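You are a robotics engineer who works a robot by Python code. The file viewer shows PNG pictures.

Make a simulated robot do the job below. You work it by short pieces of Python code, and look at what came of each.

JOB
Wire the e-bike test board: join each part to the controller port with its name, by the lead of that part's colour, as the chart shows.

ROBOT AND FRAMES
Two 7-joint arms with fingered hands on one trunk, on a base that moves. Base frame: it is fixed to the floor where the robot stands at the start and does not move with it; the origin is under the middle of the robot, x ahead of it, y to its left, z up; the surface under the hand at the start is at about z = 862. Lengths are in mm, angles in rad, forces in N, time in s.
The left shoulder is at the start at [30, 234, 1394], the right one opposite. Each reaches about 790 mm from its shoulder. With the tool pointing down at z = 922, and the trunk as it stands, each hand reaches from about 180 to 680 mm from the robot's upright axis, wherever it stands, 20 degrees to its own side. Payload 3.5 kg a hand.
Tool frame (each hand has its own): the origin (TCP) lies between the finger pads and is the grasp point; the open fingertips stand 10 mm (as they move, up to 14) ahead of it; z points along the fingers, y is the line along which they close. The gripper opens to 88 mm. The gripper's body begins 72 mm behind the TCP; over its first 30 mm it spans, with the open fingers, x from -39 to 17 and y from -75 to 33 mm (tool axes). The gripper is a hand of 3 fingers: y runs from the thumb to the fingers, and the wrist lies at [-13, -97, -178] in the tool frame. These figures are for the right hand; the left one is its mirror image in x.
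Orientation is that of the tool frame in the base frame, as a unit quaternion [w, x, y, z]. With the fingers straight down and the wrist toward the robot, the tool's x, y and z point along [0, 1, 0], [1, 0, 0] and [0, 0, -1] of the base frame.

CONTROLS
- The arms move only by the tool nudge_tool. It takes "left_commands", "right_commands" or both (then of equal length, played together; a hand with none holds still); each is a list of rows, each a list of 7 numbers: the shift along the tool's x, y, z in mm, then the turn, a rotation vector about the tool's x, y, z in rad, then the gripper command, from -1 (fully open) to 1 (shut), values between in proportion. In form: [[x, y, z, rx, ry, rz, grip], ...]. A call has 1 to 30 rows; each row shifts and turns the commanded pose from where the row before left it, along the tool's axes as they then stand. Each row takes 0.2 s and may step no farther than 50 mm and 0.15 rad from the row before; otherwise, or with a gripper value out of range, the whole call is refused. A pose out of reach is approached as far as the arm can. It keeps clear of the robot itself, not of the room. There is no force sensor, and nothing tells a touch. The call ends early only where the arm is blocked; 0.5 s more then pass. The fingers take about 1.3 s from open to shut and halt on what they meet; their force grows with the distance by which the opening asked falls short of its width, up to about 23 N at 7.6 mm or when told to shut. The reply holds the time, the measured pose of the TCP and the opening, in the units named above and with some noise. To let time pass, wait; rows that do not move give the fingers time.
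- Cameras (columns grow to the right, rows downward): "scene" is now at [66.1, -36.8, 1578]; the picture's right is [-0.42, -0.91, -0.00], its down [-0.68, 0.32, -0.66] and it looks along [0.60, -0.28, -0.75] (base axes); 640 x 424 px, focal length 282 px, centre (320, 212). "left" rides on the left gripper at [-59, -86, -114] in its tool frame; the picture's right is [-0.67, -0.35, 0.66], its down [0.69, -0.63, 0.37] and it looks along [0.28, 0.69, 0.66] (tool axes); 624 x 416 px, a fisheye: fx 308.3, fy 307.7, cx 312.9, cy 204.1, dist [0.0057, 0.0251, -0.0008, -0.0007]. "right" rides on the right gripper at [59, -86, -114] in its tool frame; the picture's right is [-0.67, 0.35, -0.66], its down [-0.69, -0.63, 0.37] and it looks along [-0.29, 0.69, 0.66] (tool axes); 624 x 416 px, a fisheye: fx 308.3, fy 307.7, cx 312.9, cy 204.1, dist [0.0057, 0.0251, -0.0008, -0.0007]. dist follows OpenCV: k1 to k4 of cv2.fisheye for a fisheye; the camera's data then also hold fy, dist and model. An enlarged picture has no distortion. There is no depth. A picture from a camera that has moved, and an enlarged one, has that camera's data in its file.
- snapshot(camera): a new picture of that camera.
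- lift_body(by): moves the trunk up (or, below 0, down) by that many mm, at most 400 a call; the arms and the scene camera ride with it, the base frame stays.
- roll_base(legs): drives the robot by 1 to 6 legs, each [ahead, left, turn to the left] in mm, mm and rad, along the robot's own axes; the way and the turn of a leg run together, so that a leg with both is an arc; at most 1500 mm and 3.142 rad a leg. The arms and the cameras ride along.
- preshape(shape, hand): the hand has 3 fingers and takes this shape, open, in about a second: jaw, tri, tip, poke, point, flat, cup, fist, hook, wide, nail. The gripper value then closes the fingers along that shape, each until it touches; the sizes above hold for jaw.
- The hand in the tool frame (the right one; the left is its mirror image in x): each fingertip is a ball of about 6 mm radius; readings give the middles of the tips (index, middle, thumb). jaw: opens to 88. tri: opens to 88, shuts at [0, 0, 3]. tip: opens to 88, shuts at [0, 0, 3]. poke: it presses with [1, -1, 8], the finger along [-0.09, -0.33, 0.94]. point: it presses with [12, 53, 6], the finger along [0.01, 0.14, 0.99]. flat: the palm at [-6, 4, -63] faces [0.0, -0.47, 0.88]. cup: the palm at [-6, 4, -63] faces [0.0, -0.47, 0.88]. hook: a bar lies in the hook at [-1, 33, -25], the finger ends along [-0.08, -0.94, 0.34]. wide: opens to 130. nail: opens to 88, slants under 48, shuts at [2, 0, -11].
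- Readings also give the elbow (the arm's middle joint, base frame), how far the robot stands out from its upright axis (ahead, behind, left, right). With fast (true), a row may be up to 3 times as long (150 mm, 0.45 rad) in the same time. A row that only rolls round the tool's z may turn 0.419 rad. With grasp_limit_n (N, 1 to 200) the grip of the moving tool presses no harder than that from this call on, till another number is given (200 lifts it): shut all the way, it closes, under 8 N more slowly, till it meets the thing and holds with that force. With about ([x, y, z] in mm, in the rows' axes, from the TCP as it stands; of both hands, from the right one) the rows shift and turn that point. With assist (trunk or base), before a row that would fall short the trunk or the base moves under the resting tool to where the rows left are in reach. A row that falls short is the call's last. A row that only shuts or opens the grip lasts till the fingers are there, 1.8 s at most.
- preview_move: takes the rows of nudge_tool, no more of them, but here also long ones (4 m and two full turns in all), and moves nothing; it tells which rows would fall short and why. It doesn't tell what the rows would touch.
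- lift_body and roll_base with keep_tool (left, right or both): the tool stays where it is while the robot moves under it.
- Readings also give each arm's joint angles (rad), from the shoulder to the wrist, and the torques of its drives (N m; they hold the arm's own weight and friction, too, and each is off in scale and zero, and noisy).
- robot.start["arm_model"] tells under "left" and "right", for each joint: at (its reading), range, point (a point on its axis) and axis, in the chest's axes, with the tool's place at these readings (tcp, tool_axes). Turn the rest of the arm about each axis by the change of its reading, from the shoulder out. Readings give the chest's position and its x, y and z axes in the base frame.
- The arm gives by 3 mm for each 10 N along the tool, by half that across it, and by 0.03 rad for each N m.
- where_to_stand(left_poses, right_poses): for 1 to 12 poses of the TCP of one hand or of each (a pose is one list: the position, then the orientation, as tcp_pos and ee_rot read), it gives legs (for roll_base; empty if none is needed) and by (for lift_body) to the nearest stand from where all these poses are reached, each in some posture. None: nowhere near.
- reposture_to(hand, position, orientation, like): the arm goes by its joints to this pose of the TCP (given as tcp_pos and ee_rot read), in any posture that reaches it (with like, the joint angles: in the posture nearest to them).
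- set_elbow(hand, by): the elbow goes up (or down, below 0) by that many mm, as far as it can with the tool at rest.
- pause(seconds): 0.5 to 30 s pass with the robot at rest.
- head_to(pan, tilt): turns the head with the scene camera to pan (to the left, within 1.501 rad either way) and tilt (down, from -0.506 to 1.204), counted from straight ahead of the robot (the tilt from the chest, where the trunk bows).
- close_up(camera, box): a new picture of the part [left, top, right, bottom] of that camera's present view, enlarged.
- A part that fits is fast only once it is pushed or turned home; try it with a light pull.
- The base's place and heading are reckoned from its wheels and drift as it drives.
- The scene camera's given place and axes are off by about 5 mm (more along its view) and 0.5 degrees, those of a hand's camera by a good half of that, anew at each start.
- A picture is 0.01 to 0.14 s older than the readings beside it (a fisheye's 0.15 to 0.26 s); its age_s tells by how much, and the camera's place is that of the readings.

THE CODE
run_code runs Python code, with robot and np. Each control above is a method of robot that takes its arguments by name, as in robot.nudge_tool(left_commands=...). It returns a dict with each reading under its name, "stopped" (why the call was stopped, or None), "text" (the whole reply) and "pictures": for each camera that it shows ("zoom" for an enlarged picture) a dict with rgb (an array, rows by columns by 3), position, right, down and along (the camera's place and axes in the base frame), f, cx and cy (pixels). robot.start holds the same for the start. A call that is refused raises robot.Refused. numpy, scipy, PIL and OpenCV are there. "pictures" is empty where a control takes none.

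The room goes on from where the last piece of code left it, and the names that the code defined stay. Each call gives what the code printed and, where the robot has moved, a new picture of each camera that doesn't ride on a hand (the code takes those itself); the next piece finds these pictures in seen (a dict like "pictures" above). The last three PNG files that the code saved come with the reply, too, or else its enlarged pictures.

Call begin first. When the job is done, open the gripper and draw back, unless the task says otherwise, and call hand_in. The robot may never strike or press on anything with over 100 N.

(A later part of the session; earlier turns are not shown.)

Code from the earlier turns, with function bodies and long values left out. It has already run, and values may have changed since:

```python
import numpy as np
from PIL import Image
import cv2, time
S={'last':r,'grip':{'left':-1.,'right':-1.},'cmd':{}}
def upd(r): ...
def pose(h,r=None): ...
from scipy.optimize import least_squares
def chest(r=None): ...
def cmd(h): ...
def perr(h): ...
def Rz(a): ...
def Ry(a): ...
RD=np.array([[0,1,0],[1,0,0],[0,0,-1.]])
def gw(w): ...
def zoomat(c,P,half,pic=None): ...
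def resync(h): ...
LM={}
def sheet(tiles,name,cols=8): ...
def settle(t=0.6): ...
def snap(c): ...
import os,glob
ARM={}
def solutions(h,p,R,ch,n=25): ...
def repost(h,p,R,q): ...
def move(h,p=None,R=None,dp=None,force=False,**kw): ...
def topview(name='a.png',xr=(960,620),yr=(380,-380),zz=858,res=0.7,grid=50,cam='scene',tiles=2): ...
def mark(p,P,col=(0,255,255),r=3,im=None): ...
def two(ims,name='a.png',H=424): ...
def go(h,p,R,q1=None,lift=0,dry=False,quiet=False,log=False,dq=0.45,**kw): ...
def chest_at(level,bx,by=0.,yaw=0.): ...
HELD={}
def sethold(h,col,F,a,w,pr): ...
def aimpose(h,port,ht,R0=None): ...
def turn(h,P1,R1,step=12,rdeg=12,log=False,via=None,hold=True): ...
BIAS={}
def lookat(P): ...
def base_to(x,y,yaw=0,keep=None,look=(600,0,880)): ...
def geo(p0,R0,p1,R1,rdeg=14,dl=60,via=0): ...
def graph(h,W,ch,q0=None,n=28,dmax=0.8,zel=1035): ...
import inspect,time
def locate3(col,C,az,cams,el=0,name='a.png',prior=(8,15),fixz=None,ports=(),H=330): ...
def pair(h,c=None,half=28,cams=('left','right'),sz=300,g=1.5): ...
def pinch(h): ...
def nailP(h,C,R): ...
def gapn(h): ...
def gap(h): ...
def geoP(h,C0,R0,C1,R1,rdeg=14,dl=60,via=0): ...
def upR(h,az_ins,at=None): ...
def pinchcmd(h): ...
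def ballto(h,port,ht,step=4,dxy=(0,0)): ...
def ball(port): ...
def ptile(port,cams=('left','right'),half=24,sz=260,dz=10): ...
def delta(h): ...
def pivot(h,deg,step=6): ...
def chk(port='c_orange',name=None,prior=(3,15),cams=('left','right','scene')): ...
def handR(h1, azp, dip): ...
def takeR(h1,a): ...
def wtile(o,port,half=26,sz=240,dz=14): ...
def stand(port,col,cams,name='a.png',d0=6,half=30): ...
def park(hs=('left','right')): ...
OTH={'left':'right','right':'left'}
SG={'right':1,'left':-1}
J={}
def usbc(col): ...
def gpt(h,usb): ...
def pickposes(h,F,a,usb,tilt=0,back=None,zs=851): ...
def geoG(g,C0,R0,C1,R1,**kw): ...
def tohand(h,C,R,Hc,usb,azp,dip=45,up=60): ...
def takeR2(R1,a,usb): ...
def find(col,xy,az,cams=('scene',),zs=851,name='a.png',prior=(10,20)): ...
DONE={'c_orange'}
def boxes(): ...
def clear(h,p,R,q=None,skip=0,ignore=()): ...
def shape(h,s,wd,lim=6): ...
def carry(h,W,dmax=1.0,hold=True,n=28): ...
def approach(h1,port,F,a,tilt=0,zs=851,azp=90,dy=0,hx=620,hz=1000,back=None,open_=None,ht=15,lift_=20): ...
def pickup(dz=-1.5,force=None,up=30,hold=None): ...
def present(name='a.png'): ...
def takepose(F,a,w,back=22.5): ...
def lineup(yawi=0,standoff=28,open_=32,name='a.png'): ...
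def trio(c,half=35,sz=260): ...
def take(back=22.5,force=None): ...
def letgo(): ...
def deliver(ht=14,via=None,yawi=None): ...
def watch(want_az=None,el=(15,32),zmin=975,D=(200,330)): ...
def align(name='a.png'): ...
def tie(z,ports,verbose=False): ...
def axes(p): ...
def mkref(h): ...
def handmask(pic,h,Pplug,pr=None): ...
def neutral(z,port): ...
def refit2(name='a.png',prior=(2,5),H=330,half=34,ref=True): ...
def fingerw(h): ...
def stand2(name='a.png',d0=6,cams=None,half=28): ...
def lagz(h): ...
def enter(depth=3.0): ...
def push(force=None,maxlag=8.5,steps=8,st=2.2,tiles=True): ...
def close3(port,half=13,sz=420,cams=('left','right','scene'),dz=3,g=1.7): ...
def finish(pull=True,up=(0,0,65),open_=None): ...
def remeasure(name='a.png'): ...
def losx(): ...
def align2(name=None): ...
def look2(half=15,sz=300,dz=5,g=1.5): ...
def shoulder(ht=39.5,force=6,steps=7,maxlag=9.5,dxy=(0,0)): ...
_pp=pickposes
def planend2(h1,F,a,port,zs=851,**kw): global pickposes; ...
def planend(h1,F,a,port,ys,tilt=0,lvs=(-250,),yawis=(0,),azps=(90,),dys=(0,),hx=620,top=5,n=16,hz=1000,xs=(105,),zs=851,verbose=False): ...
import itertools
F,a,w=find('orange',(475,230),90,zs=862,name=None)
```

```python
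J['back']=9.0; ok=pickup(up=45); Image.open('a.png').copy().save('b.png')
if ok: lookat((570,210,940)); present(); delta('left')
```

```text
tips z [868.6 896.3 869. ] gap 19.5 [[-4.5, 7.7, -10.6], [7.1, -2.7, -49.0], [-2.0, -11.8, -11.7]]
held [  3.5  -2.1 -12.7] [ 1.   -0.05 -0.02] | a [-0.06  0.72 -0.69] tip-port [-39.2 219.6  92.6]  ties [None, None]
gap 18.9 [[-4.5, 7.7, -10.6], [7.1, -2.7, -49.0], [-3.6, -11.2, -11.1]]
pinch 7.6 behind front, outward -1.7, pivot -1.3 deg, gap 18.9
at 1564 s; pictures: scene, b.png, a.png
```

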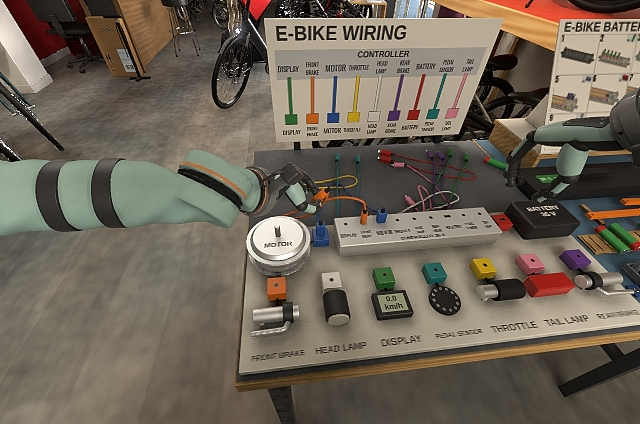

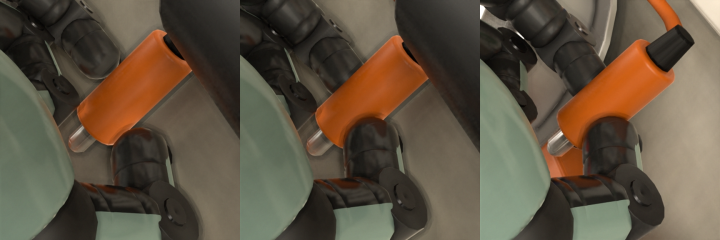

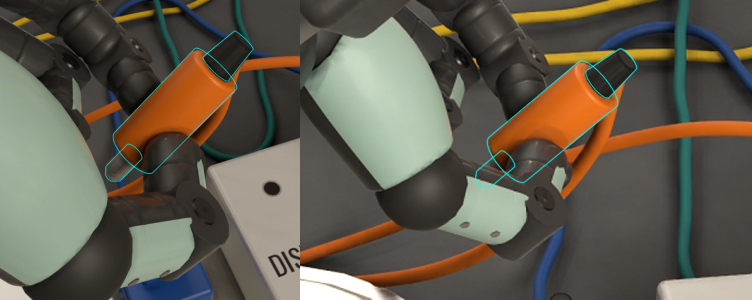

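```python
def squeeze(h,lim,g=None):
    if g is not None: S['grip'][h]=g
    upd(robot.nudge_tool(**{h+'_commands':[[0,0,0,0,0,0,float(S['grip'][h])]]},grasp_limit_n=lim))
def take(back=22.5,force=None,wd=2.0):
    h2=J['h2']; F,a,w=J['seen']; P2,R2=takepose(F,a,w,back); P2=P2-0.7*J['err2']; Cc=F-18*a
    move(h2,P2-a*10,R2,step=6,quiet=True,force=True); move(h2,P2,step=4,quiet=True,force=True); settle(0.5); T=[trio(Cc,sz=220)]
    squeeze(h2,force or (9 if J['usb'] else 7),gw(wd)); settle(0.6); T.append(trio(Cc,sz=220))
    print(S['last'][h2+'_fingertips'],'gap %.1f'%gap(h2),'w',S['last'][h2+'_grip_width']); Image.fromarray(np.hstack(T)).save('b.png'); sethold(h2,J['col'],F,a,w,pose(h2))
def push(force=None,maxlag=8.5,steps=8,st=2.2,tiles=True):
    h=J['h2']; P=LM[J['port']]; T=[]; L=[]; squeeze(h,force or 12); g0=gap(h); snapped=False; zp=pose(h)[0][2]
    for i in range(steps):
        move(h,dp=[0,0,-st],step=3,quiet=True); settle(0.5); lag=lagz(h); z=pose(h)[0][2]; L.append('%.1f/%.1f'%(z-P[2],lag))
        if tiles: T.append(pair(h,c=P+[0,0,12],half=24,cams=(S['cams'][1],),sz=190,g=1.3))
        if zp-z>st+1.8: snapped=True
        zp=z
        if gap(h)<g0-6 or lag>maxlag or z-P[2]<11.5 or (snapped and lag>5): break
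    print('height/lag',' '.join(L),'snap',snapped,S['last'][h+'_fingertips'])
    if T: sheet(T,'b.png',len(T))
def finish(pull=True,up=(0,0,65),open_=None):
    h=J['h2']; port=J['port']; lag=max(0,lagz(h)-0.7); move(h,dp=[0,0,lag],step=3,quiet=True)
    if pull: squeeze(h,3); move(h,dp=[0,0,3],step=3,quiet=True); settle(0.5); print('pull lag %.1f'%lagz(h))
    squeeze(h,6,gw(open_ or 23)); HELD.pop(h,None)
    move(h,dp=[0,0,30],step=9,quiet=True,force=True); settle(0.5); d=stand2(d0=9); J['ref']=None
    if d<1.3: DONE.add(port); move(h,dp=up,step=20,quiet=True,force=True)
    print(len(DONE),'done' if port in DONE else 'NOT SEATED',port)
lineup(yawi=25); take()
```

```text
take posture [ 1.3  1.2 -0.9  2.   1.5 -0.9  1.8] [('plug_p_blue', 80), ('motor', 94), ('shaft', 94)]
h2 camera says [ 0.3 -1.2 -1.7] [ 0.05 -0.   -0.  ]
[[7.7, 8.1, 2.9], [-6.7, 5.8, 3.0], [0.2, -12.2, 2.2]] gap 19.1 w 7.6
at 1575 s; pictures: scene, a.png, b.png
```

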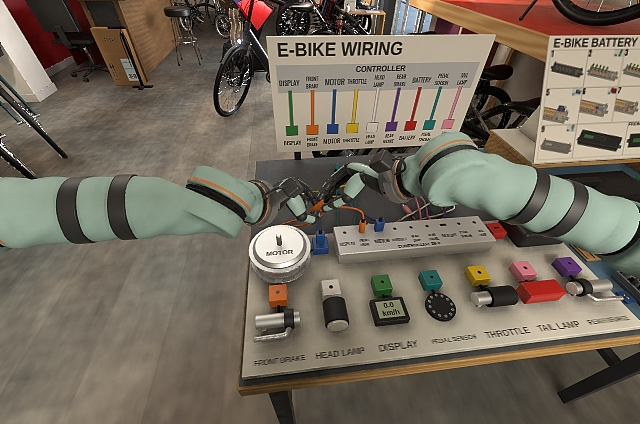

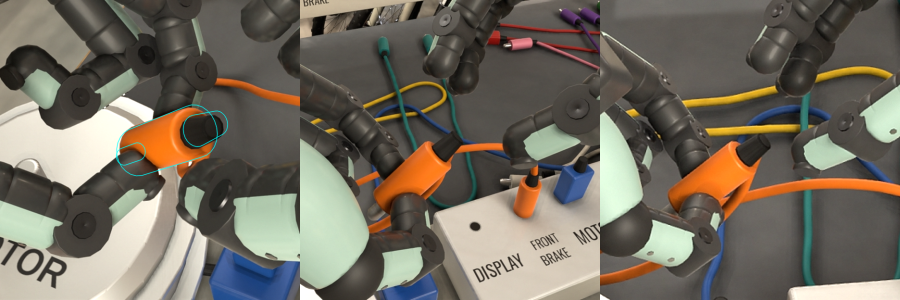

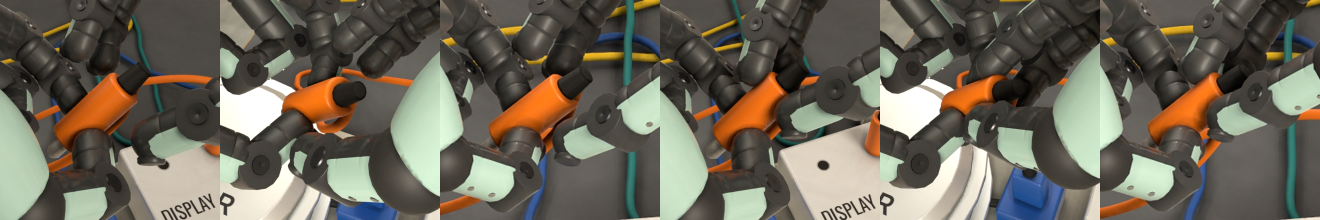

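```python
def deliver(ht=14,via=None,yawi=None):
    h=J['h2']; port=J['port']; yawi=J['yawi'] if yawi is None else yawi; P,R=aimpose(h,LM[port],ht,Rz(yawi)@RD); p0,R0=cmd(h); top=P.copy(); top[2]=max(P[2]+38,min(p0[2],990))
    W=[]
    for v in (via or []): W+=geo(p0,R0,v,R0); p0=np.array(v,float)
    W+=geo(p0,R0,top,R,rdeg=16); print('clear at seat',clear(h,P-[0,0,ht+9+6],R,skip=25,ignore=(port,'ctrl') if port[0]=='c' else (port,))); carry(h,W)
    J['ref']=None
    if port[0]=='p' or J['col']=='white': mkref(h)
    carry(h,[(P,R)])
letgo(); move('left',dp=[20,110,20],step=25,quiet=True); h='right'; deliver(via=[(520,215,1000)]); watch(want_az=100,zmin=965); lookat(LM['p_orange']); refit2(prior=(4,10),name='b.png')
align2(); T=[look2()]; enter(3.0); T.append(look2()); Image.fromarray(np.hstack(T)).save('a.png'); print(S['last'][h+'_fingertips'])
```

```text
held [ 4.4 -1.4 26.7] [ 0.03 -0.02  1.  ] | a [-0.08  0.74 -0.67] tip-port [-40.1 221.2  93.5]  ties [None, None]
clear at seat [('motor', 6), ('part_orange', 24), ('shaft', 39)]
observer left [592. 349. 966.] view from [0.1  0.93 0.35] dist 215 42
held [-0.7  0.8 27.4] [-0.01  0.03  1.  ] | lean [ 3.2 -0.9] tip-port [ 4.1 -2.1 13.2]  ties [[0.4, 1.2, 0.1], [0.8, -0.1, 0.1]]
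right at [488.84 284.49 926.7 ] w 5.8 q [ 1.71  0.72 -1.41  2.07  1.4  -1.5   1.85] elbow [ 414.  -54. 1151.]
held [ 1.1  1.4 26.9] [-0.02  0.04  1.  ] | lean [0.9 0.4] tip-port [0.6 0.1 5.9]  ties [[-0.3, -0.5, -0.2], [0.7, -0.1, 0.2]]
right at [488.42 284.76 924.6 ] w 5.8 q [ 1.71  0.71 -1.41  2.06  1.41 -1.5   1.84] elbow [ 413.  -52. 1150.]
held [ 0.3  1.1 28.8] [-0.01  0.03  1.  ] | lean [-0.4 -0.2] tip-port [-0.4 -1.2  2.1]  ties [None, [0.7, -0.2, 0.2]]
entered: lag [-0.01 -0.18  0.31]
[[7.5, 7.9, 2.3], [-8.2, 5.0, 3.6], [0.6, -11.0, 2.6]]
at 1601 s; pictures: scene, b.png, a.png
```

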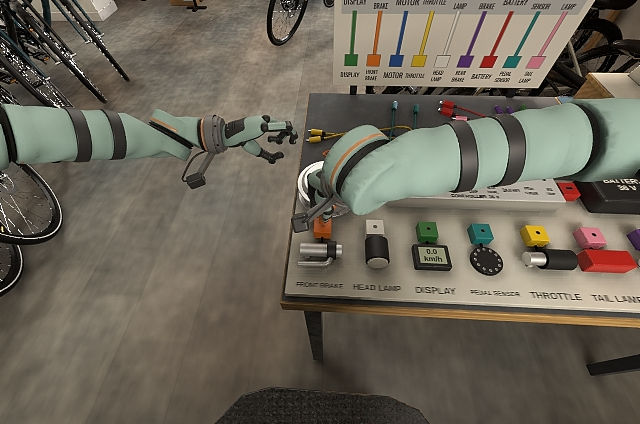

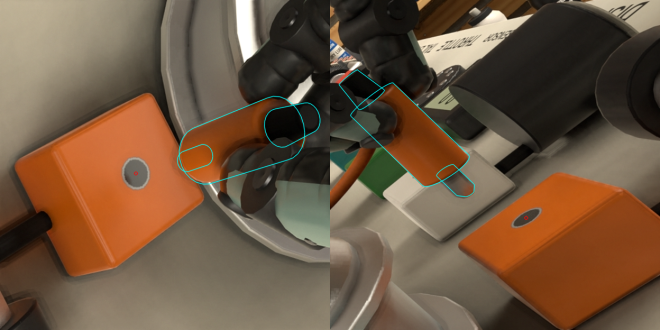

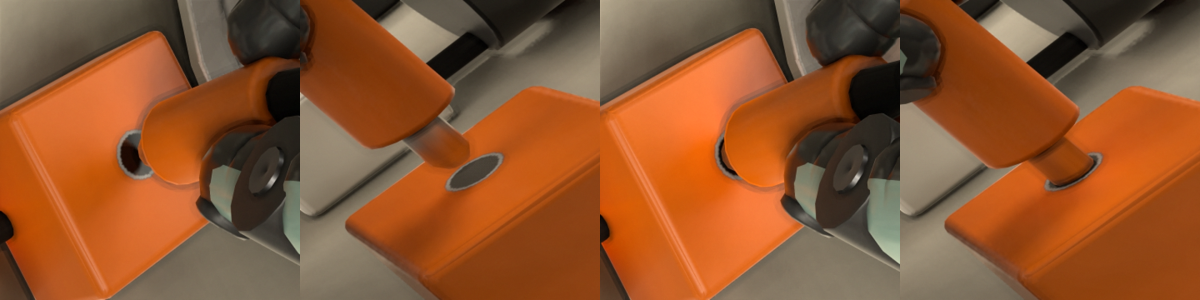

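```python
move(h,dp=[0,0,-2.5],step=2.5,quiet=True); push(force=16,steps=6,maxlag=10,st=3.0); Image.fromarray(look2(half=20,dz=8)).save('a.png')
```

```text
height/lag 31.4/3.0 30.3/4.9 25.5/3.1 21.9/2.5 19.9/3.5 16.6/3.2 snap False [[8.0, 7.7, 4.0], [-8.2, -0.8, 0.4], [-3.4, -8.7, 2.3]]
at 1608 s; pictures: scene, b.png, a.png
```

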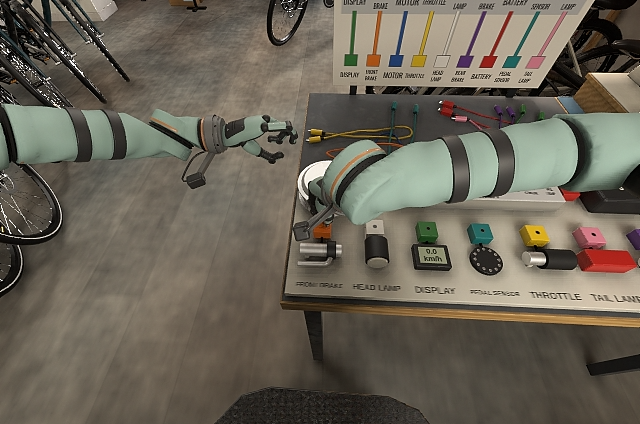

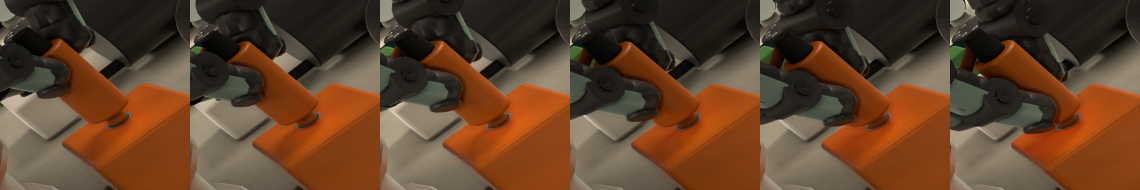

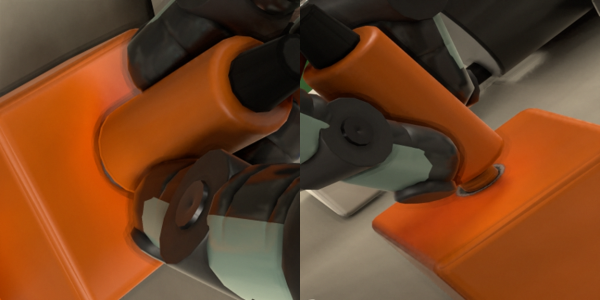

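```python
def drive(force=16,dist=9.0,rows=3):
    h=J['h2']; P=LM[J['port']]; p,R=cmd(h); d=R.T@np.array([0,0,-dist/rows]); S['grip'][h]=1.0
    r=upd(robot.nudge_tool(**{h+'_commands':[[0,0,0,0,0,0,1.0]]+[[*map(float,d),0,0,0,1.0]]*rows},grasp_limit_n=force)); S['cmd'][h]=(p-[0,0,dist],R)
    if r['stopped']: print(r['stopped']); resync(h)
    print('height %.1f lag %.1f'%(pose(h)[0][2]-P[2],lagz(h)),S['last'][h+'_fingertips'])
move(h,dp=[0,0,3],step=3,quiet=True); squeeze(h,6,gw(11.5)); print(S['last'][h+'_fingertips']); T=[look2(half=22,dz=12,sz=260)]
move(h,dp=[0,0,11],step=4,quiet=True); settle(0.5); T.append(look2(half=22,dz=12,sz=260)); Image.fromarray(np.hstack(T)).save('a.png'); print(pose(h)[0]-LM['p_orange'])
```

```text
[[7.2, 12.1, 2.6], [-7.5, 10.6, 2.5], [0.4, -12.3, 4.0]]
[ 2.11 -0.12 27.84]
at 1611 s; pictures: scene, a.png
```

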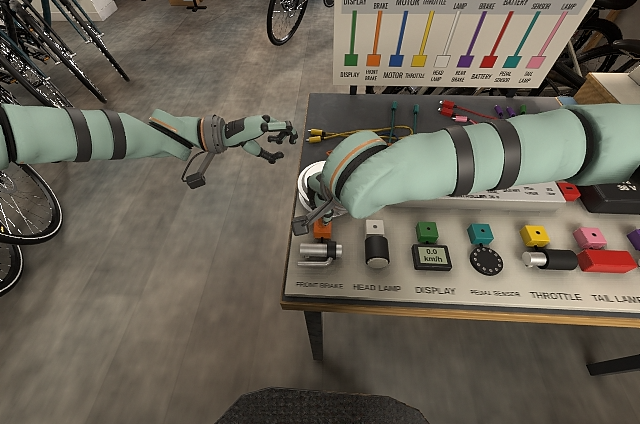

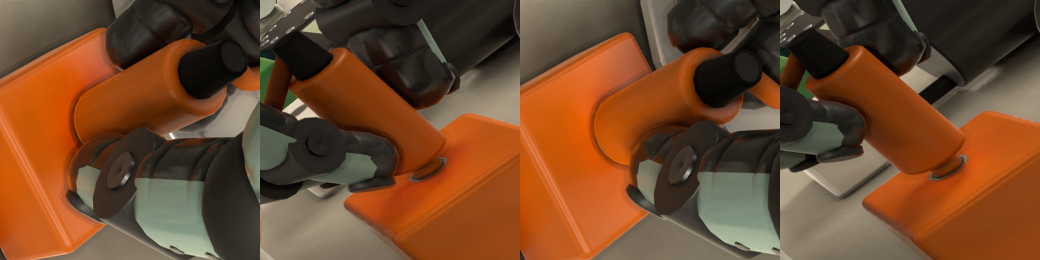

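```python
move(h,dp=[-2.2,0,0],step=3,quiet=True); settle(0.5); print(pose(h)[0]-LM['p_orange']); drive(16,10,3); Image.fromarray(look2(half=22,dz=12)).save('a.png')
```

```text
[ 0.3   0.18 28.04]
height 25.0 lag 7.6 [[8.8, 11.6, 4.9], [-7.9, -0.5, 0.2], [-1.9, -5.2, 2.2]]
at 1614 s; pictures: scene, a.png
```

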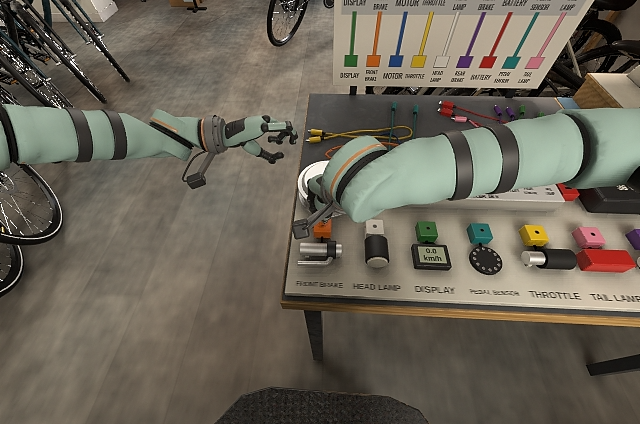

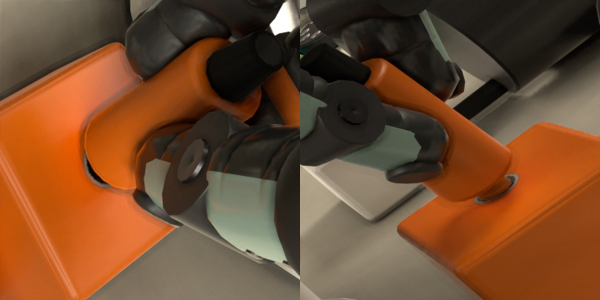

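```python
def tricentre(h):
    t=np.array(S['last'][h+'_fingertips']); return np.r_[least_squares(lambda c:np.r_[np.linalg.norm(t[:,:2]-c[:2],axis=1)-c[2],0.5*(c[2]-10)],[0,0,10.]).x[:2],t[:,2].mean()]
def topoff(h,n=3):
    L=[]
    for i in range(n):
        upd(robot.pause(seconds=0.5)) if i==0 else snap(h); p,R=pose(h); L.append(p+R@tricentre(h))
    return np.mean(L,0)+BIAS.get(h,np.zeros(3))-LM[J['port']]
for i in range(3):
    o=topoff(h,1); print('top off',o.round(1),'lag %.1f'%lagz(h),S['last'][h+'_fingertips'])
    move(h,dp=[-o[0]*0.9,-o[1]*0.9,-1],step=4,quiet=True)
settle(0.5); print(topoff(h,1),lagz(h)); Image.fromarray(look2(half=22,dz=12)).save('a.png')
```

```text
top off [ 0.6  2.7 22.2] lag 7.5 [[7.9, 11.9, 4.9], [-7.9, -0.5, 0.2], [-1.9, -5.2, 2.2]]
top off [ 3.5  1.4 21. ] lag 7.2 [[8.6, 11.9, 4.5], [-7.9, -0.5, 0.2], [-1.6, -3.7, 2.1]]
top off [ 2.   0.9 19.9] lag 7.1 [[8.6, 11.9, 4.5], [-7.9, -0.5, 0.2], [-0.6, -3.5, 2.0]]
[ 0.91 -0.35 16.79] 5.311899565823069
at 1618 s; pictures: scene, a.png
```

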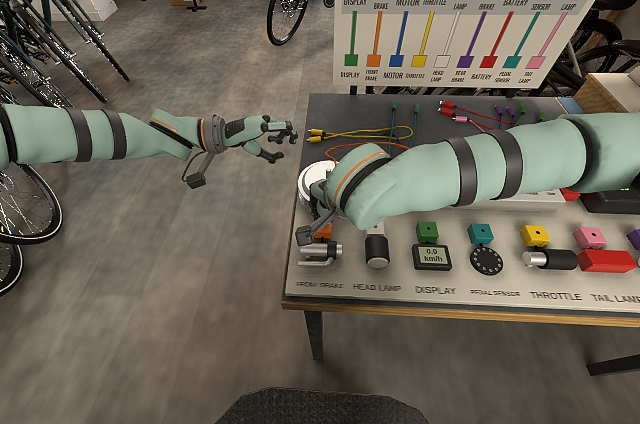

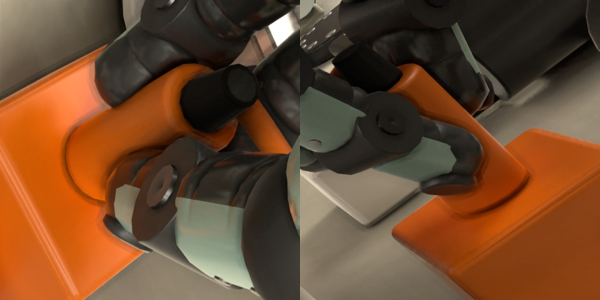

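```python
finish(open_=20)
```

```text
pull lag -0.1
front over the socket 1.1, off [1.  1.7] lean [4.1 2.5]
4 done p_orange
at 1625 s; pictures: scene, a.png
```

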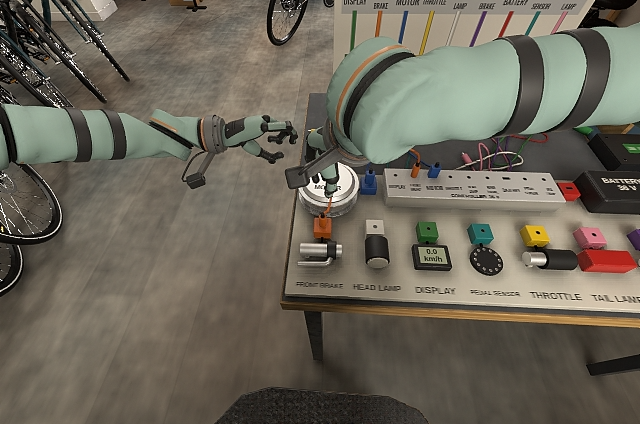

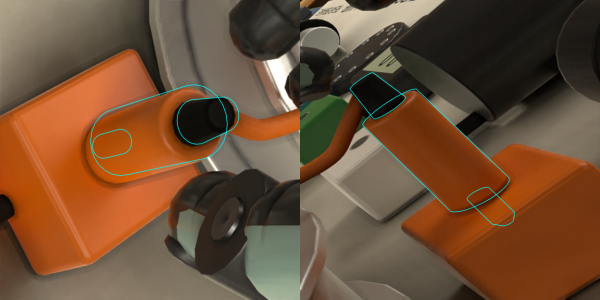

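```python
def seat(force=13.5,steps=9,st=2.2,maxlag=9.5):
    h=J['h2']; P=LM[J['port']]; L=[]; T=[]; ref=J['top0']; snapped=False
    move(h,dp=[0,0,-2],step=3,quiet=True); squeeze(h,force,1.0); zp=pose(h)[0][2]; lag=lagz(h); top=0
    for i in range(steps):
        p,R=pose(h); o=(p+R@tricentre(h)-ref)[:2] if not J['usb'] else np.zeros(2)
        dz=-st if lag<7 else -0.8
        move(h,dp=[-0.7*o[0],-0.7*o[1],dz],step=5,quiet=True); settle(0.5); l1=lagz(h); z=pose(h)[0][2]; L.append('%.1f/%.1f(%.1f,%.1f)'%(z-P[2],l1,*o))
        T.append(pair(h,c=P+[0,0,12],half=24,cams=(S['cams'][1],),sz=170,g=1.3))
        if lag>4 and l1<lag-1.2 and zp-z>3: snapped=True
        zp=z; lag=l1
        if lag>maxlag or z-P[2]<12 or (snapped and lag>4.5): break
    print('height/lag',' '.join(L),'snap',snapped,S['last'][h+'_fingertips']); sheet(T,'b.png',len(T))
_enter=enter
def enter(depth=3.0):
    h=J['h2']; F,a,w=S['fit']; p,R=pose(h); c=p+R@tricentre(h); s=(F-c-BIAS.get(h,np.zeros(3)))@a
    J['top0']=c+(LM[J['port']]-(F-s*a)); return _enter(depth)
park(); base_to(105,220,0,look=(620,100,880)); lookat((760,200,860)); topview('a.png',xr=(940,620),yr=(380,-20),res=0.5,tiles=2)
```

```text
reloc shift [-0.3   0.29] deg 0.04 res [0.63 0.67 0.26 0.24 0.35]
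stance [ 104.6  222.4   -0.5 -248. ]
at 1643 s; pictures: scene, a.png
```

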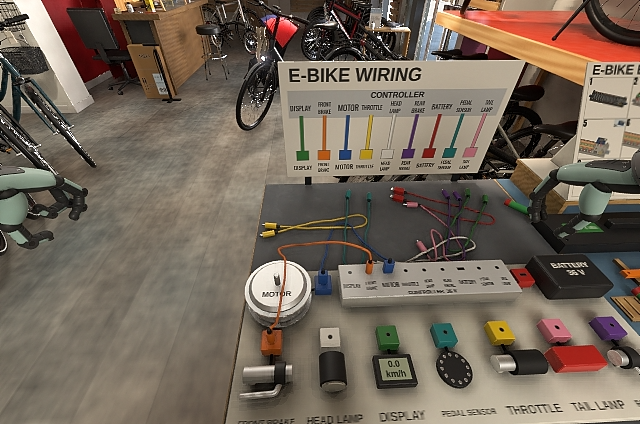

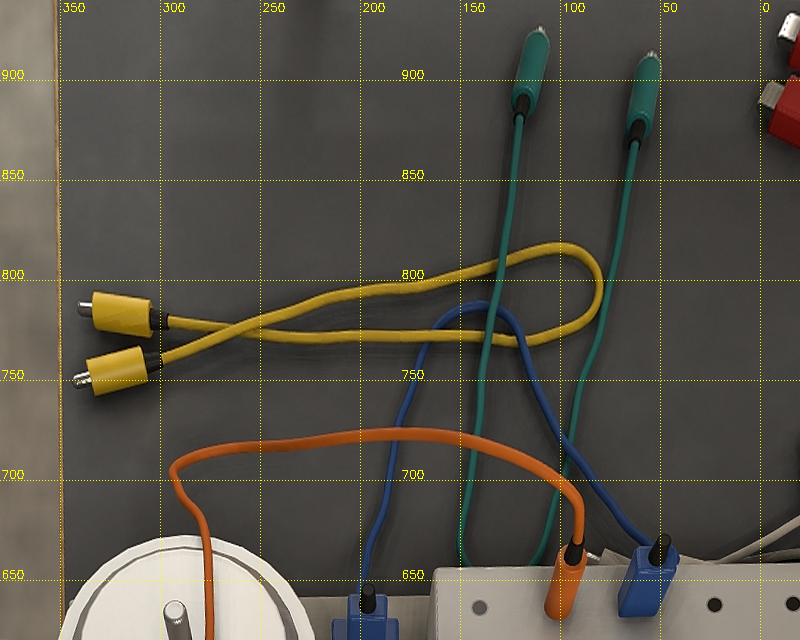

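```python
F,a,w=find('teal',(903,116),-8)
def reach(h,F,a,tilts=(0,20,30,40),ys=(0,100,200,300),yaws=(0,),lvs=(-290,),x=105,top=8,usb=False):
    out=[]
    for t_,y,yw,lv in itertools.product(tilts,ys,yaws,lvs):
        C,R=pickposes(h,F,a,usb,t_); P=C-R@gpt(h,usb); ch=chest_at(lv,x,y,yw); sh=ch[0]+ch[1]@ARM[h]['pt'][1]; d=np.linalg.norm(P+R@ARM[h]['w']-sh)
        L=[(mg,q) for q,mg,el in solutions(h,P,R,ch,12) if el[2]>1020] if d<640 else []
        out.append((round(d),t_,y,yw,lv,len(L),round(max([l[0] for l in L] or [0]),2)))
    out.sort(); print(h,out[:top])
reach('right',F,a,ys=(150,250,350)); reach('left',F,a,ys=(-150,-50,50))
reach('right',F,a,ys=(100,200,300),yaws=(25,40),x=80)
print(np.linalg.norm(ARM['right']['pt'][3]-ARM['right']['pt'][1]),np.linalg.norm(ARM['right']['pt'][5]-ARM['right']['pt'][3]),S['last']['stands out'],S['last']['trunk travel left (down, up)'])
```

```text
teal front [915.8  111.97 857.68] az -14.0 el -0.4 w [ 0.24  0.97 -0.  ]
right [(621, 40, 250, 0, -290, 0, 0), (624, 40, 350, 0, -290, 0, 0), (634, 40, 150, 0, -290, 0, 0), (643, 30, 250, 0, -290, 0, 0), (647, 30, 350, 0, -290, 0, 0), (655, 30, 150, 0, -290, 0, 0), (668, 20, 250, 0, -290, 0, 0), (673, 20, 350, 0, -290, 0, 0)]
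left [(638, 40, -50, 0, -290, 0, 0), (639, 40, 50, 0, -290, 0, 0), (653, 40, -150, 0, -290, 0, 0), (660, 30, -50, 0, -290, 0, 0), (662, 30, 50, 0, -290, 0, 0), (673, 30, -150, 0, -290, 0, 0), (685, 20, -50, 0, -290, 0, 0), (688, 20, 50, 0, -290, 0, 0)]
right [(510, 40, 200, 40, -290, 15, np.float64(1.12)), (516, 40, 100, 40, -290, 13, np.float64(1.18)), (524, 40, 300, 40, -290, 14, np.float64(1.11)), (533, 30, 200, 40, -290, 14, np.float64(1.14)), (537, 30, 100, 40, -290, 13, np.float64(1.16)), (547, 30, 300, 40, -290, 12, np.float64(1.01)), (553, 40, 200, 25, -290, 11, np.float64(1.09)), (556, 40, 300, 25, -290, 10, np.float64(1.03))]
302.50740486804614 287.3684220647773 [501.0, 259.0, 599.0, 594.0] [-200.0, 254.0]
at 1643 s; pictures: a.png
```

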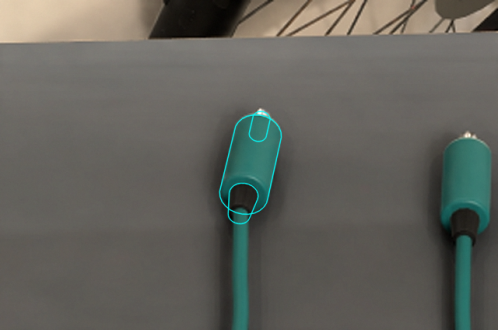

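```python
def planend(h1,F,a,port,stances_,tilts=(0,),yawis=(0,),azps=(90,),Hs=((620,0),),top=6,n=14,hz=1000,zs=851,verbose=False):
    h2=OTH[h1]; usb=usbc(port[2:]); out=[]; bad=[]
    for (x,y,yw,lv),tilt,azp,Hxy in itertools.product(stances_,tilts,azps,Hs):
        C,R=pickposes(h1,F,a,usb,tilt,None,zs); ch=chest_at(lv,x,y,yw); Hc=np.array([*Hxy,hz],float); W=[(C-R@gpt(h1,usb),R)]+tohand(h1,C,R,Hc,usb,azp*SG[h1]); p1,c1=graph(h1,W,ch,n=n,dmax=1.0)
        if not p1: bad.append((x,y,yw,tilt,azp,Hxy,'h1',c1)); continue
        R1=W[-1][1]; a_=R1@[-SG[h1],0,0]; R2=takeR2(R1,a_,usb)
        for yawi in yawis:
            W2=[(Hc-a_*95,R2),(Hc-a_*15,R2)]+geo(Hc-a_*15,R2,LM[port]+[0,0,55],Rz(yawi)@RD,rdeg=16)+[(LM[port]+[0,0,15],Rz(yawi)@RD)]; p2,c2=graph(h2,W2,ch,n=n,dmax=1.0)
            if not p2: bad.append((x,y,yw,tilt,azp,Hxy,'h2',c2)); continue
            out.append((round(c1+c2,1),(x,y,yw,lv),'tilt',tilt,'azp',azp,Hxy,'yawi',yawi,round(c1,1),round(c2,1),p1[0][3:].round(1),p1[-1][4:].round(1),p2[1][3:].round(1),p2[-1][3:].round(1)))
    out.sort(key=lambda o:o[0]); print(len(bad),'bad',bad[:5] if verbose or not out else '')
    for o in out[:top]: print(*o)
t0=time.time()
planend('left',F,a,'p_teal',[(90,y,yw,-290) for y in (-60,30,110) for yw in (-25,-35)],tilts=(30,),azps=(90,115),Hs=((600,20),),yawis=(0,),verbose=True)
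planend('right',F,a,'p_teal',[(90,y,yw,-290) for y in (60,150) for yw in (25,35)],tilts=(30,),azps=(90,115),Hs=((600,80),),yawis=(0,),verbose=True); print(time.time()-t0)
```

```text
7 bad [(90, -60, -25, 30, 90, (600, 20), 'h1', ('unreachable', 0)), (90, -60, -25, 30, 115, (600, 20), 'h1', ('unreachable', 0)), (90, -60, -35, 30, 90, (600, 20), 'h1', ('break', 5)), (90, -60, -35, 30, 115, (600, 20), 'h1', ('break', 6)), (90, 30, -25, 30, 90, (600, 20), 'h1', ('unreachable', 11))]
8.1 (90, 110, -25, -290) tilt 30 azp 115 (600, 20) yawi 0 7.5 0.6 [ 0.4  2.3 -1.3 -1.6] [ 1.4 -0.7  1.8] [ 2.   1.2 -1.1  2.6] [ 2.1  1.5 -1.7  2.1]
8.3 (90, 110, -35, -290) tilt 30 azp 115 (600, 20) yawi 0 7.8 0.6 [ 0.8  2.4 -1.1 -1.5] [ 1.5 -0.8  1.8] [ 1.8  1.2 -1.   2.4] [ 2.   1.4 -1.6  2. ]
10.3 (90, 30, -25, -290) tilt 30 azp 115 (600, 20) yawi 0 9.4 0.8 [ 0.5  2.7 -1.3 -1.7] [ 1.7 -0.7  1.4] [ 1.9  1.2 -1.5  2.6] [ 2.   1.5 -1.8  2.2]
11.4 (90, 30, -35, -290) tilt 30 azp 115 (600, 20) yawi 0 10.8 0.5 [ 0.8  2.6 -1.2 -1.6] [ 2.1 -0.2  0.9] [ 1.7  1.2 -1.1  2.6] [ 1.8  1.5 -1.7  2.1]
12.9 (90, 110, -25, -290) tilt 30 azp 90 (600, 20) yawi 0 11.7 1.2 [ 0.4  2.3 -1.3 -1.6] [ 1.2 -1.4  2.6] [ 1.8  1.6 -0.9  1.6] [ 2.1  1.5 -1.7  2.1]
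5 bad [(90, 60, 25, 30, 90, (600, 80), 'h1', ('unreachable', 10)), (90, 60, 35, 30, 90, (600, 80), 'h1', ('unreachable', 10)), (90, 150, 25, 30, 90, (600, 80), 'h1', ('unreachable', 10)), (90, 150, 35, 30, 90, (600, 80), 'h1', ('unreachable', 9)), (90, 150, 35, 30, 115, (600, 80), 'h2', ('unreachable', 5))]
5.5 (90, 60, 25, -290) tilt 30 azp 115 (600, 80) yawi 0 4.6 0.9 [ 0.8  2.1 -0.6 -0.7] [ 1.6 -0.3  1.4] [ 1.9  1.2 -1.5  2.6] [ 1.7  1.6 -1.8  2.3]
8.0 (90, 60, 35, -290) tilt 30 azp 115 (600, 80) yawi 0 6.7 1.3 [ 1.1  1.9 -0.5 -0.6] [ 1.7 -0.7  1.3] [ 1.7  1.2 -1.1  2.5] [ 1.5  1.5 -1.6  2.1]
8.3 (90, 150, 25, -290) tilt 30 azp 115 (600, 80) yawi 0 4.5 3.8 [ 1.   2.2 -0.5 -0.9] [ 2.2 -0.6  0.7] [ 1.7 -2.5  1.  -0.8] [ 1.3 -2.   1.2 -1.7]
10.423826694488525
at 1643 s; pictures: none, as the robot has not moved
```

```python
def pokeR(yaw=0,lean=19): return Rz(yaw)@Ry(-lean)@RD
def pokeP(h,T,R): return np.array(T,float)-R@np.array([1.*SG[h],-1,8])
def rake(h,pts,yaw=0,lean=19,z=853,up=45,step=6,pic=True):
    R=pokeR(yaw,lean); pts=[np.r_[p,z][:3] for p in pts]
    print('clear',[clear(h,pokeP(h,p,R),R,skip=35,ignore=('mat',))[0] for p in (pts[0],pts[-1])])
    if S['last'][h+'_shape']!='poke': upd(robot.preshape(shape='poke',hand=h)); S['grip'][h]=-1.0
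    assert go(h,pokeP(h,pts[0]+[0,0,up],R),R,br=-1,lift=15,quiet=True)
    turn(h,pokeP(h,pts[0]+[0,0,18],R),R,hold=False); settle(0.5); e=perr(h)[0]*0.7; J['rk']=(h,R,pts,e,up,step)
    pic=snap(h); zz=zoomat(h,pts[0],60,pic); two([mark(zz,pts+[pts[0]+[0,0,12]])],'a.png',H=330)
def rake_go(d=(0,0,0)):
    h,R,pts,e,up,step=J['rk']; d=np.array(d,float); T=[]
    for i,p in enumerate(pts):
        move(h,pokeP(h,p+d,R)-e,step=4 if i==0 else step,quiet=True); settle(0.5); T.append(pair(h,c=p,half=45,cams=(h,),sz=260)); print(perr(h)[0].round(1),end=' ')
    move(h,dp=[0,0,up],step=10,quiet=True); sheet(T,'b.png',len(T))
rake('left',[(768.5,320),(808,318)])
```

```text
clear [('motor', 9), ('motor', 34)]
left at [767.54 320.8  878.3 ] w 0.0 q [ 1.6   0.78 -1.62  1.56  0.81 -1.17  1.98] elbow [ 473.  560. 1124.]
at 1652 s; pictures: scene, a.png
```

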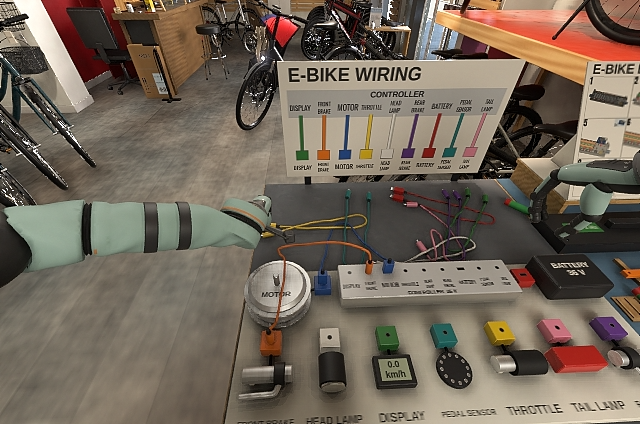

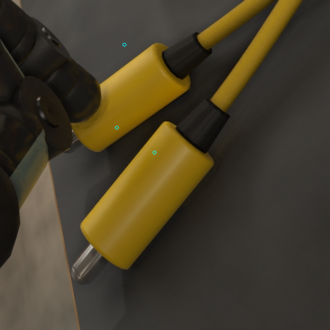

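```python
rake_go(); move('left',dp=[-60,90,90],step=25,quiet=True); topview('a.png',xr=(900,680),yr=(380,180),res=0.6,tiles=1)
```

```text
[0.3 0.2 1.6] [0.2 0.7 1.5]
at 1659 s; pictures: scene, b.png, a.png
```

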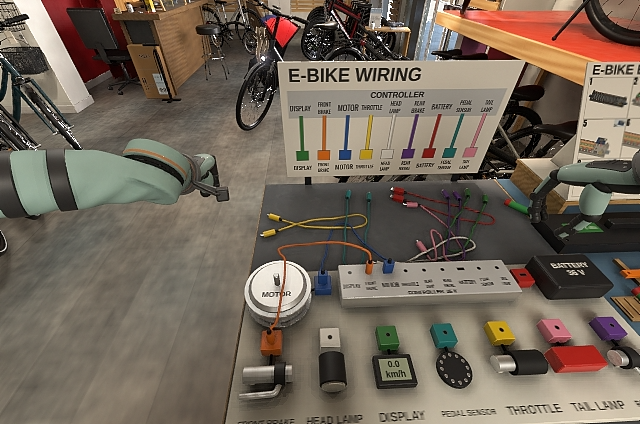

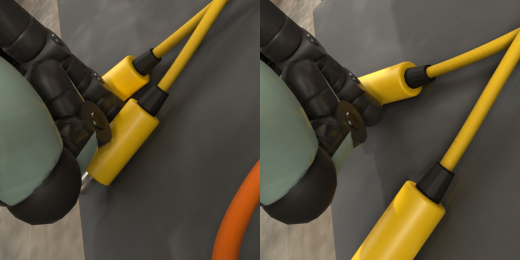

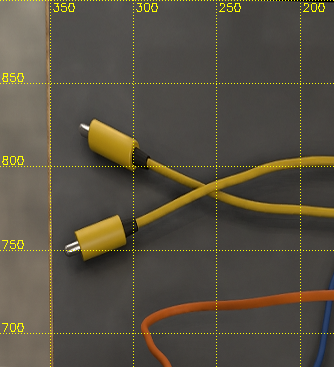

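```python
def approach(h1,port,F,a,tilt=0,zs=851,azp=90,H=(620,0),hz=1000,back=None,open_=None,ht=15,lift_=20,name='a.png'):
    col=port[2:]; usb=usbc(col); C,R=pickposes(h1,F,a,usb,tilt,back,zs); g=gpt(h1,usb); Hc=np.array([*H,hz],float)
    J.clear(); J.update(h1=h1,h2=OTH[h1],port=port,col=col,usb=usb,tilt=tilt,zs=zs,azp=azp*SG[h1],Hc=Hc,back=back or (12 if usb else 9)); S['fixw']=True
    W=[(C-R@g,R)]+tohand(h1,C,R,Hc,usb,J['azp']); path,c=graph(h1,W,chest(),dmax=1.0); assert path,c
    print('clear',clear(h1,C-R@g,R,path[0],skip=30,ignore=('mat',)),'q',path[0].round(1))
    shape(h1,'jaw' if usb else 'nail',open_ or (29 if usb else 23))
    assert go(h1,W[1][0],R,q1=path[1],lift=lift_,quiet=True)
    assert repost(h1,C+[0,0,ht]-R@g,R,path[0]); settle(0.6)
    F2,a2,w2=locate3(col,F-14*a,np.degrees(np.arctan2(a[1],a[0])),(h1,),el=np.degrees(np.arcsin(a[2])),prior=(3,4),fixz=F[2],name=name,H=240); print('shift',(F2-F).round(1),'score %.0f'%S['score']); J.update(F=F2,a=(a+a2)/np.linalg.norm(a+a2),err=perr(h1)[0])
    return np.linalg.norm(F2-F)
def stack(*names,out='a.png'):
    ims=[np.array(Image.open(n).convert('RGB')) for n in names]; Wd=max(i.shape[1] for i in ims)
    Image.fromarray(np.vstack([np.pad(i,((0,0),(0,Wd-i.shape[1]),(0,0))) for i in ims])).save(out)
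class Pics:
    def __init__(s): s.L=[]
    def add(s,n='a.png'): s.L.append(np.array(Image.open(n).convert('RGB')))
    def done(s,H=240,Wmax=1500):
        rows=[[]]; w=0
        for i in s.L:
            i=cv2.resize(i,(max(1,int(i.shape[1]*H/i.shape[0])),H),interpolation=cv2.INTER_AREA)
            if w+i.shape[1]>Wmax and rows[-1]: rows.append([]); w=0
            rows[-1].append(i); w+=i.shape[1]
        rows=[np.hstack(r) for r in rows]; Wd=max(r.shape[1] for r in rows)
        for n in ('a.png','b.png'):
            if os.path.exists(n): os.remove(n)
        Image.fromarray(np.vstack([np.pad(r,((0,0),(0,Wd-r.shape[1]),(0,0))) for r in rows])).save('c.png')
import os
def fetch(h1,port,F,a,yawi=0,maxshift=5.5,**kw):
    PC=Pics()
    try:
        d=approach(h1,port,F,a,**kw); PC.add(); assert d<maxshift,'check the fit'
        ok=pickup(); PC.add(); assert ok,'not held'
        lookat(J['Hc']-[0,0,50]); present(); PC.add()
        if not J['usb']: delta(h1)
        lineup(yawi); PC.add()
    finally: PC.done()
F,a,w=find('yellow',(757,320),108,name=None)
fetch('left','c_yellow',F,a,H=(660,130),yawi=0)
```

```text
yellow front [752.48 332.65 857.81] az 110.9 el 0.0 w [-0.93 -0.36 -0.  ]
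clear [('motor', 41), ('shaft', 63), ('board', 65)] q [ 1.6  0.6 -1.5  1.3  1.3 -1.4  2. ]
yellow front [752.81 332.78 857.84] az 111.5 el 0.1 w [-0.93 -0.37 -0.  ]
shift [0.3 0.1 0. ] score 149
tips z [856.3 885.3 857.3] gap 19.5 [[-3.4, 7.9, -10.7], [7.4, -1.5, -49.5], [-3.6, -11.6, -12.6]]
held [  5.5  -2.3 -14.5] [ 0.98 -0.1  -0.16] | a [-0.1   0.81 -0.58] tip-port [ 50.1 142.2  93.7]  ties [None, None]
gap 20.2 [[-3.4, 7.9, -10.7], [7.4, -1.5, -49.5], [-5.0, -12.3, -12.2]]
pinch 10.0 behind front, outward -1.4, pivot -9.4 deg, gap 20.2
take posture [ 1.2  1.2 -0.9  1.8  1.7 -0.7  1.3] [('plug_c_orange', 74), ('plug_c_blue', 80), ('ctrl', 106)]
h2 camera says [-1.2  0.8 -1.8] [ 0.03 -0.03 -0.05]
at 1690 s; pictures: scene, c.png
```

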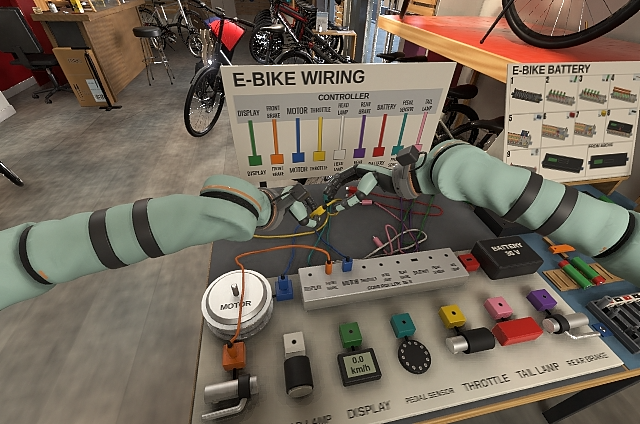

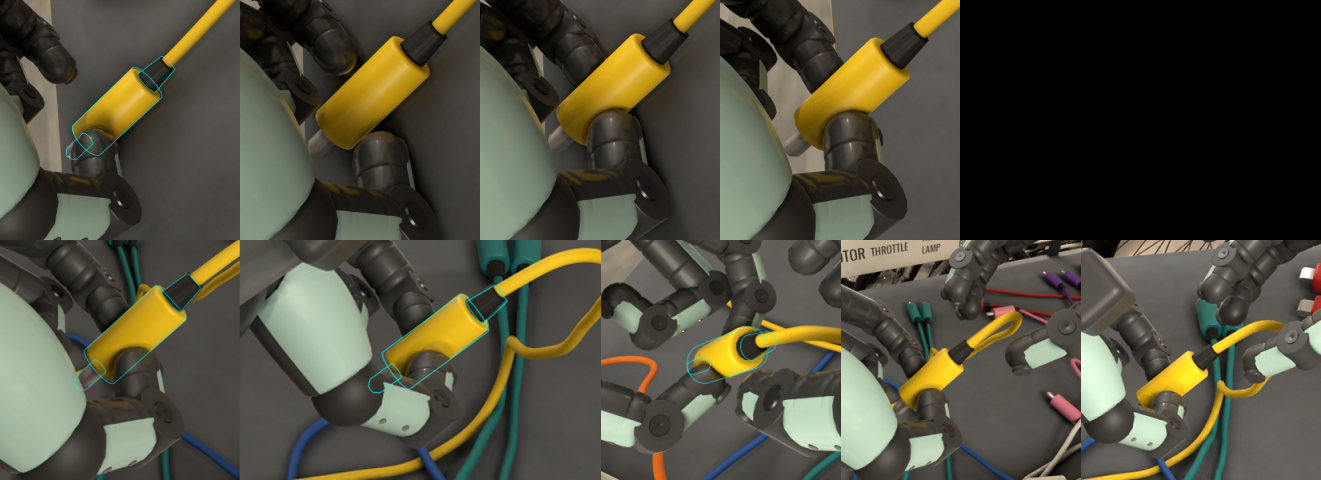

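```python
def bring(want_az,via=None,away=(0,0,0),back=22.5,zmin=975,do_take=True,el=(15,32)):
    PC=Pics(); h=J['h2']
    try:
        if do_take:
            take(back=back,force=9 if J['usb'] else 6,wd=0); PC.add('b.png'); assert gap(h)>15,'no grip'
        letgo(); assert gap(h)>15,'lost'
        if J['usb']: fingerw(h)
        if np.any(away): move(J['h1'],dp=away,step=25,quiet=True)
        deliver(via=via); watch(want_az=want_az,zmin=zmin,el=el); lookat(LM[J['port']]); refit2(prior=(4,10),H=240); PC.add()
        align2(); PC.L.append(look2(sz=240))
        if not J['usb']: enter(3.0); PC.L.append(look2(sz=240))
        print(S['last'][h+'_fingertips'])
    finally: PC.done()
bring(want_az=135,away=(0,60,10))
```

```text
[[7.4, 8.0, 2.8], [-7.5, 7.6, 3.5], [0.3, -12.0, 3.5]] gap 19.8 w 6.1
held [-0.6  2.5 25.2] [0.01 0.03 1.  ] | a [-0.07  0.82 -0.57] tip-port [ 51.  142.9  91.9]  ties [None, None]
clear at seat [('plug_c_blue', 18), ('plug_c_orange', 53), ('board', 66)]
observer left [635. 169. 982.] view from [-0.46  0.74  0.49] dist 251 28
held [ 2.7 -1.2 23.6] [ 0.07 -0.11  0.99] | lean [-8.3  3.5] tip-port [-6.6  4.  16.8]  ties [[0.4, -0.3, 0.4], [-0.2, -0.3, 0.3]]
right at [607.7   38.05 935.  ] w 3.6 q [ 1.39  1.2  -1.21  2.24  1.27 -1.69  1.93] elbow [ 395. -232. 1131.]
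held [ 1.7 -3.  22.5] [ 0.08 -0.11  0.99] | lean [0.3 0. ] tip-port [0.1 0.4 5.4]  ties [[0.5, 0.5, 0.0], [-0.2, -0.3, 0.3]]
right at [608.34  36.9  933.3 ] w 3.6 q [ 1.38  1.19 -1.21  2.24  1.26 -1.68  1.93] elbow [ 394. -233. 1130.]
held [ 2.7 -2.3 23.8] [ 0.07 -0.1   0.99] | lean [ 0.5 -0.2] tip-port [0.9 0.  2. ]  ties [[-0.3, 0.4, -0.5], [-0.3, -0.3, 0.3]]
entered: lag [ 0.18 -0.74  0.05]
[[7.4, 8.7, 4.1], [-6.4, 5.7, 3.5], [0.7, -10.9, 3.2]]
at 1717 s; pictures: scene, c.png
```

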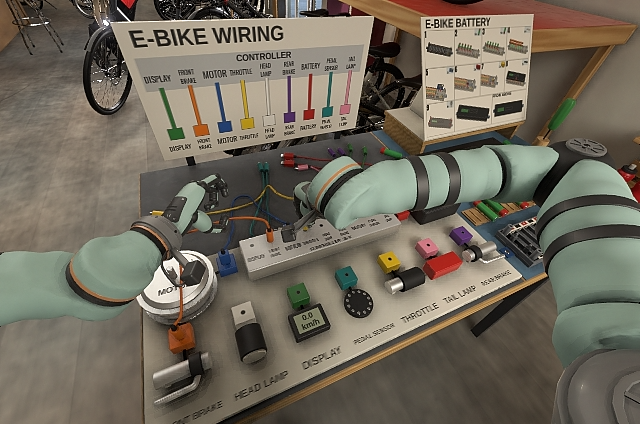

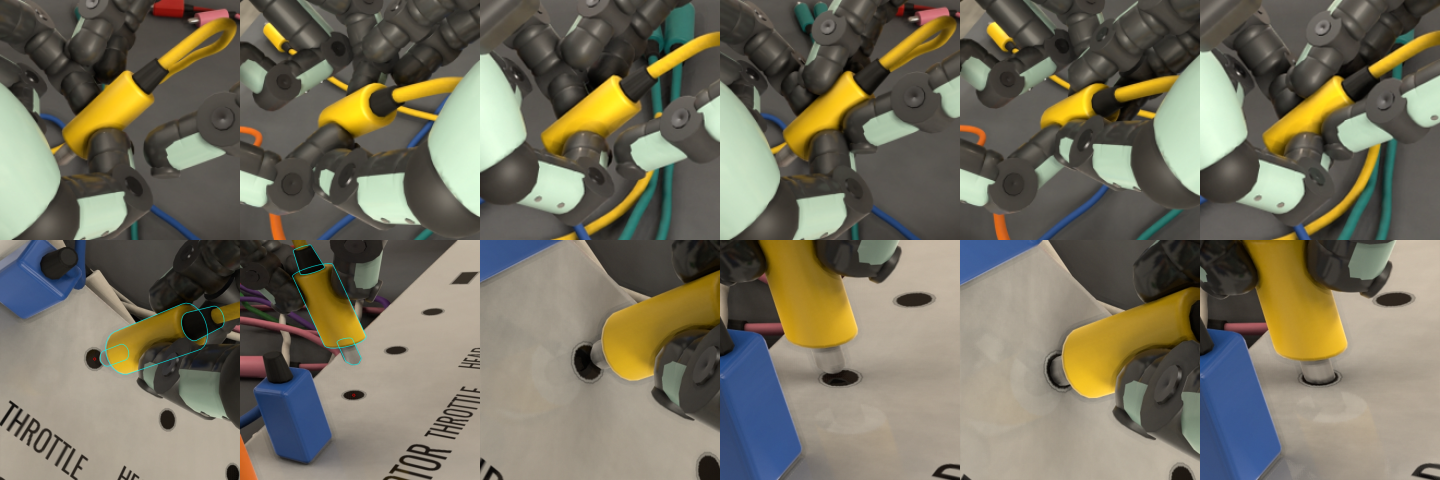

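```python
def home(**kw):
    PC=Pics(); seat(**kw); PC.add('b.png'); PC.L.append(look2(half=20,dz=8,sz=240)); PC.done(H=190)
home()
```

```text
height/lag 27.0/1.8(-0.6,-0.2) 26.6/3.6(3.3,0.2) 25.3/4.5(1.0,-1.2) 22.8/4.2(0.4,1.3) 22.2/5.8(-0.1,-0.2) 22.0/7.8(-0.1,-0.6) 20.7/7.3(2.4,-0.3) 19.5/6.9(0.7,0.8) 16.2/5.8(1.4,1.4) snap False [[9.9, 10.6, 4.0], [-7.8, 0.5, -0.1], [-2.0, -2.8, 0.0]]
at 1727 s; pictures: scene, c.png
```

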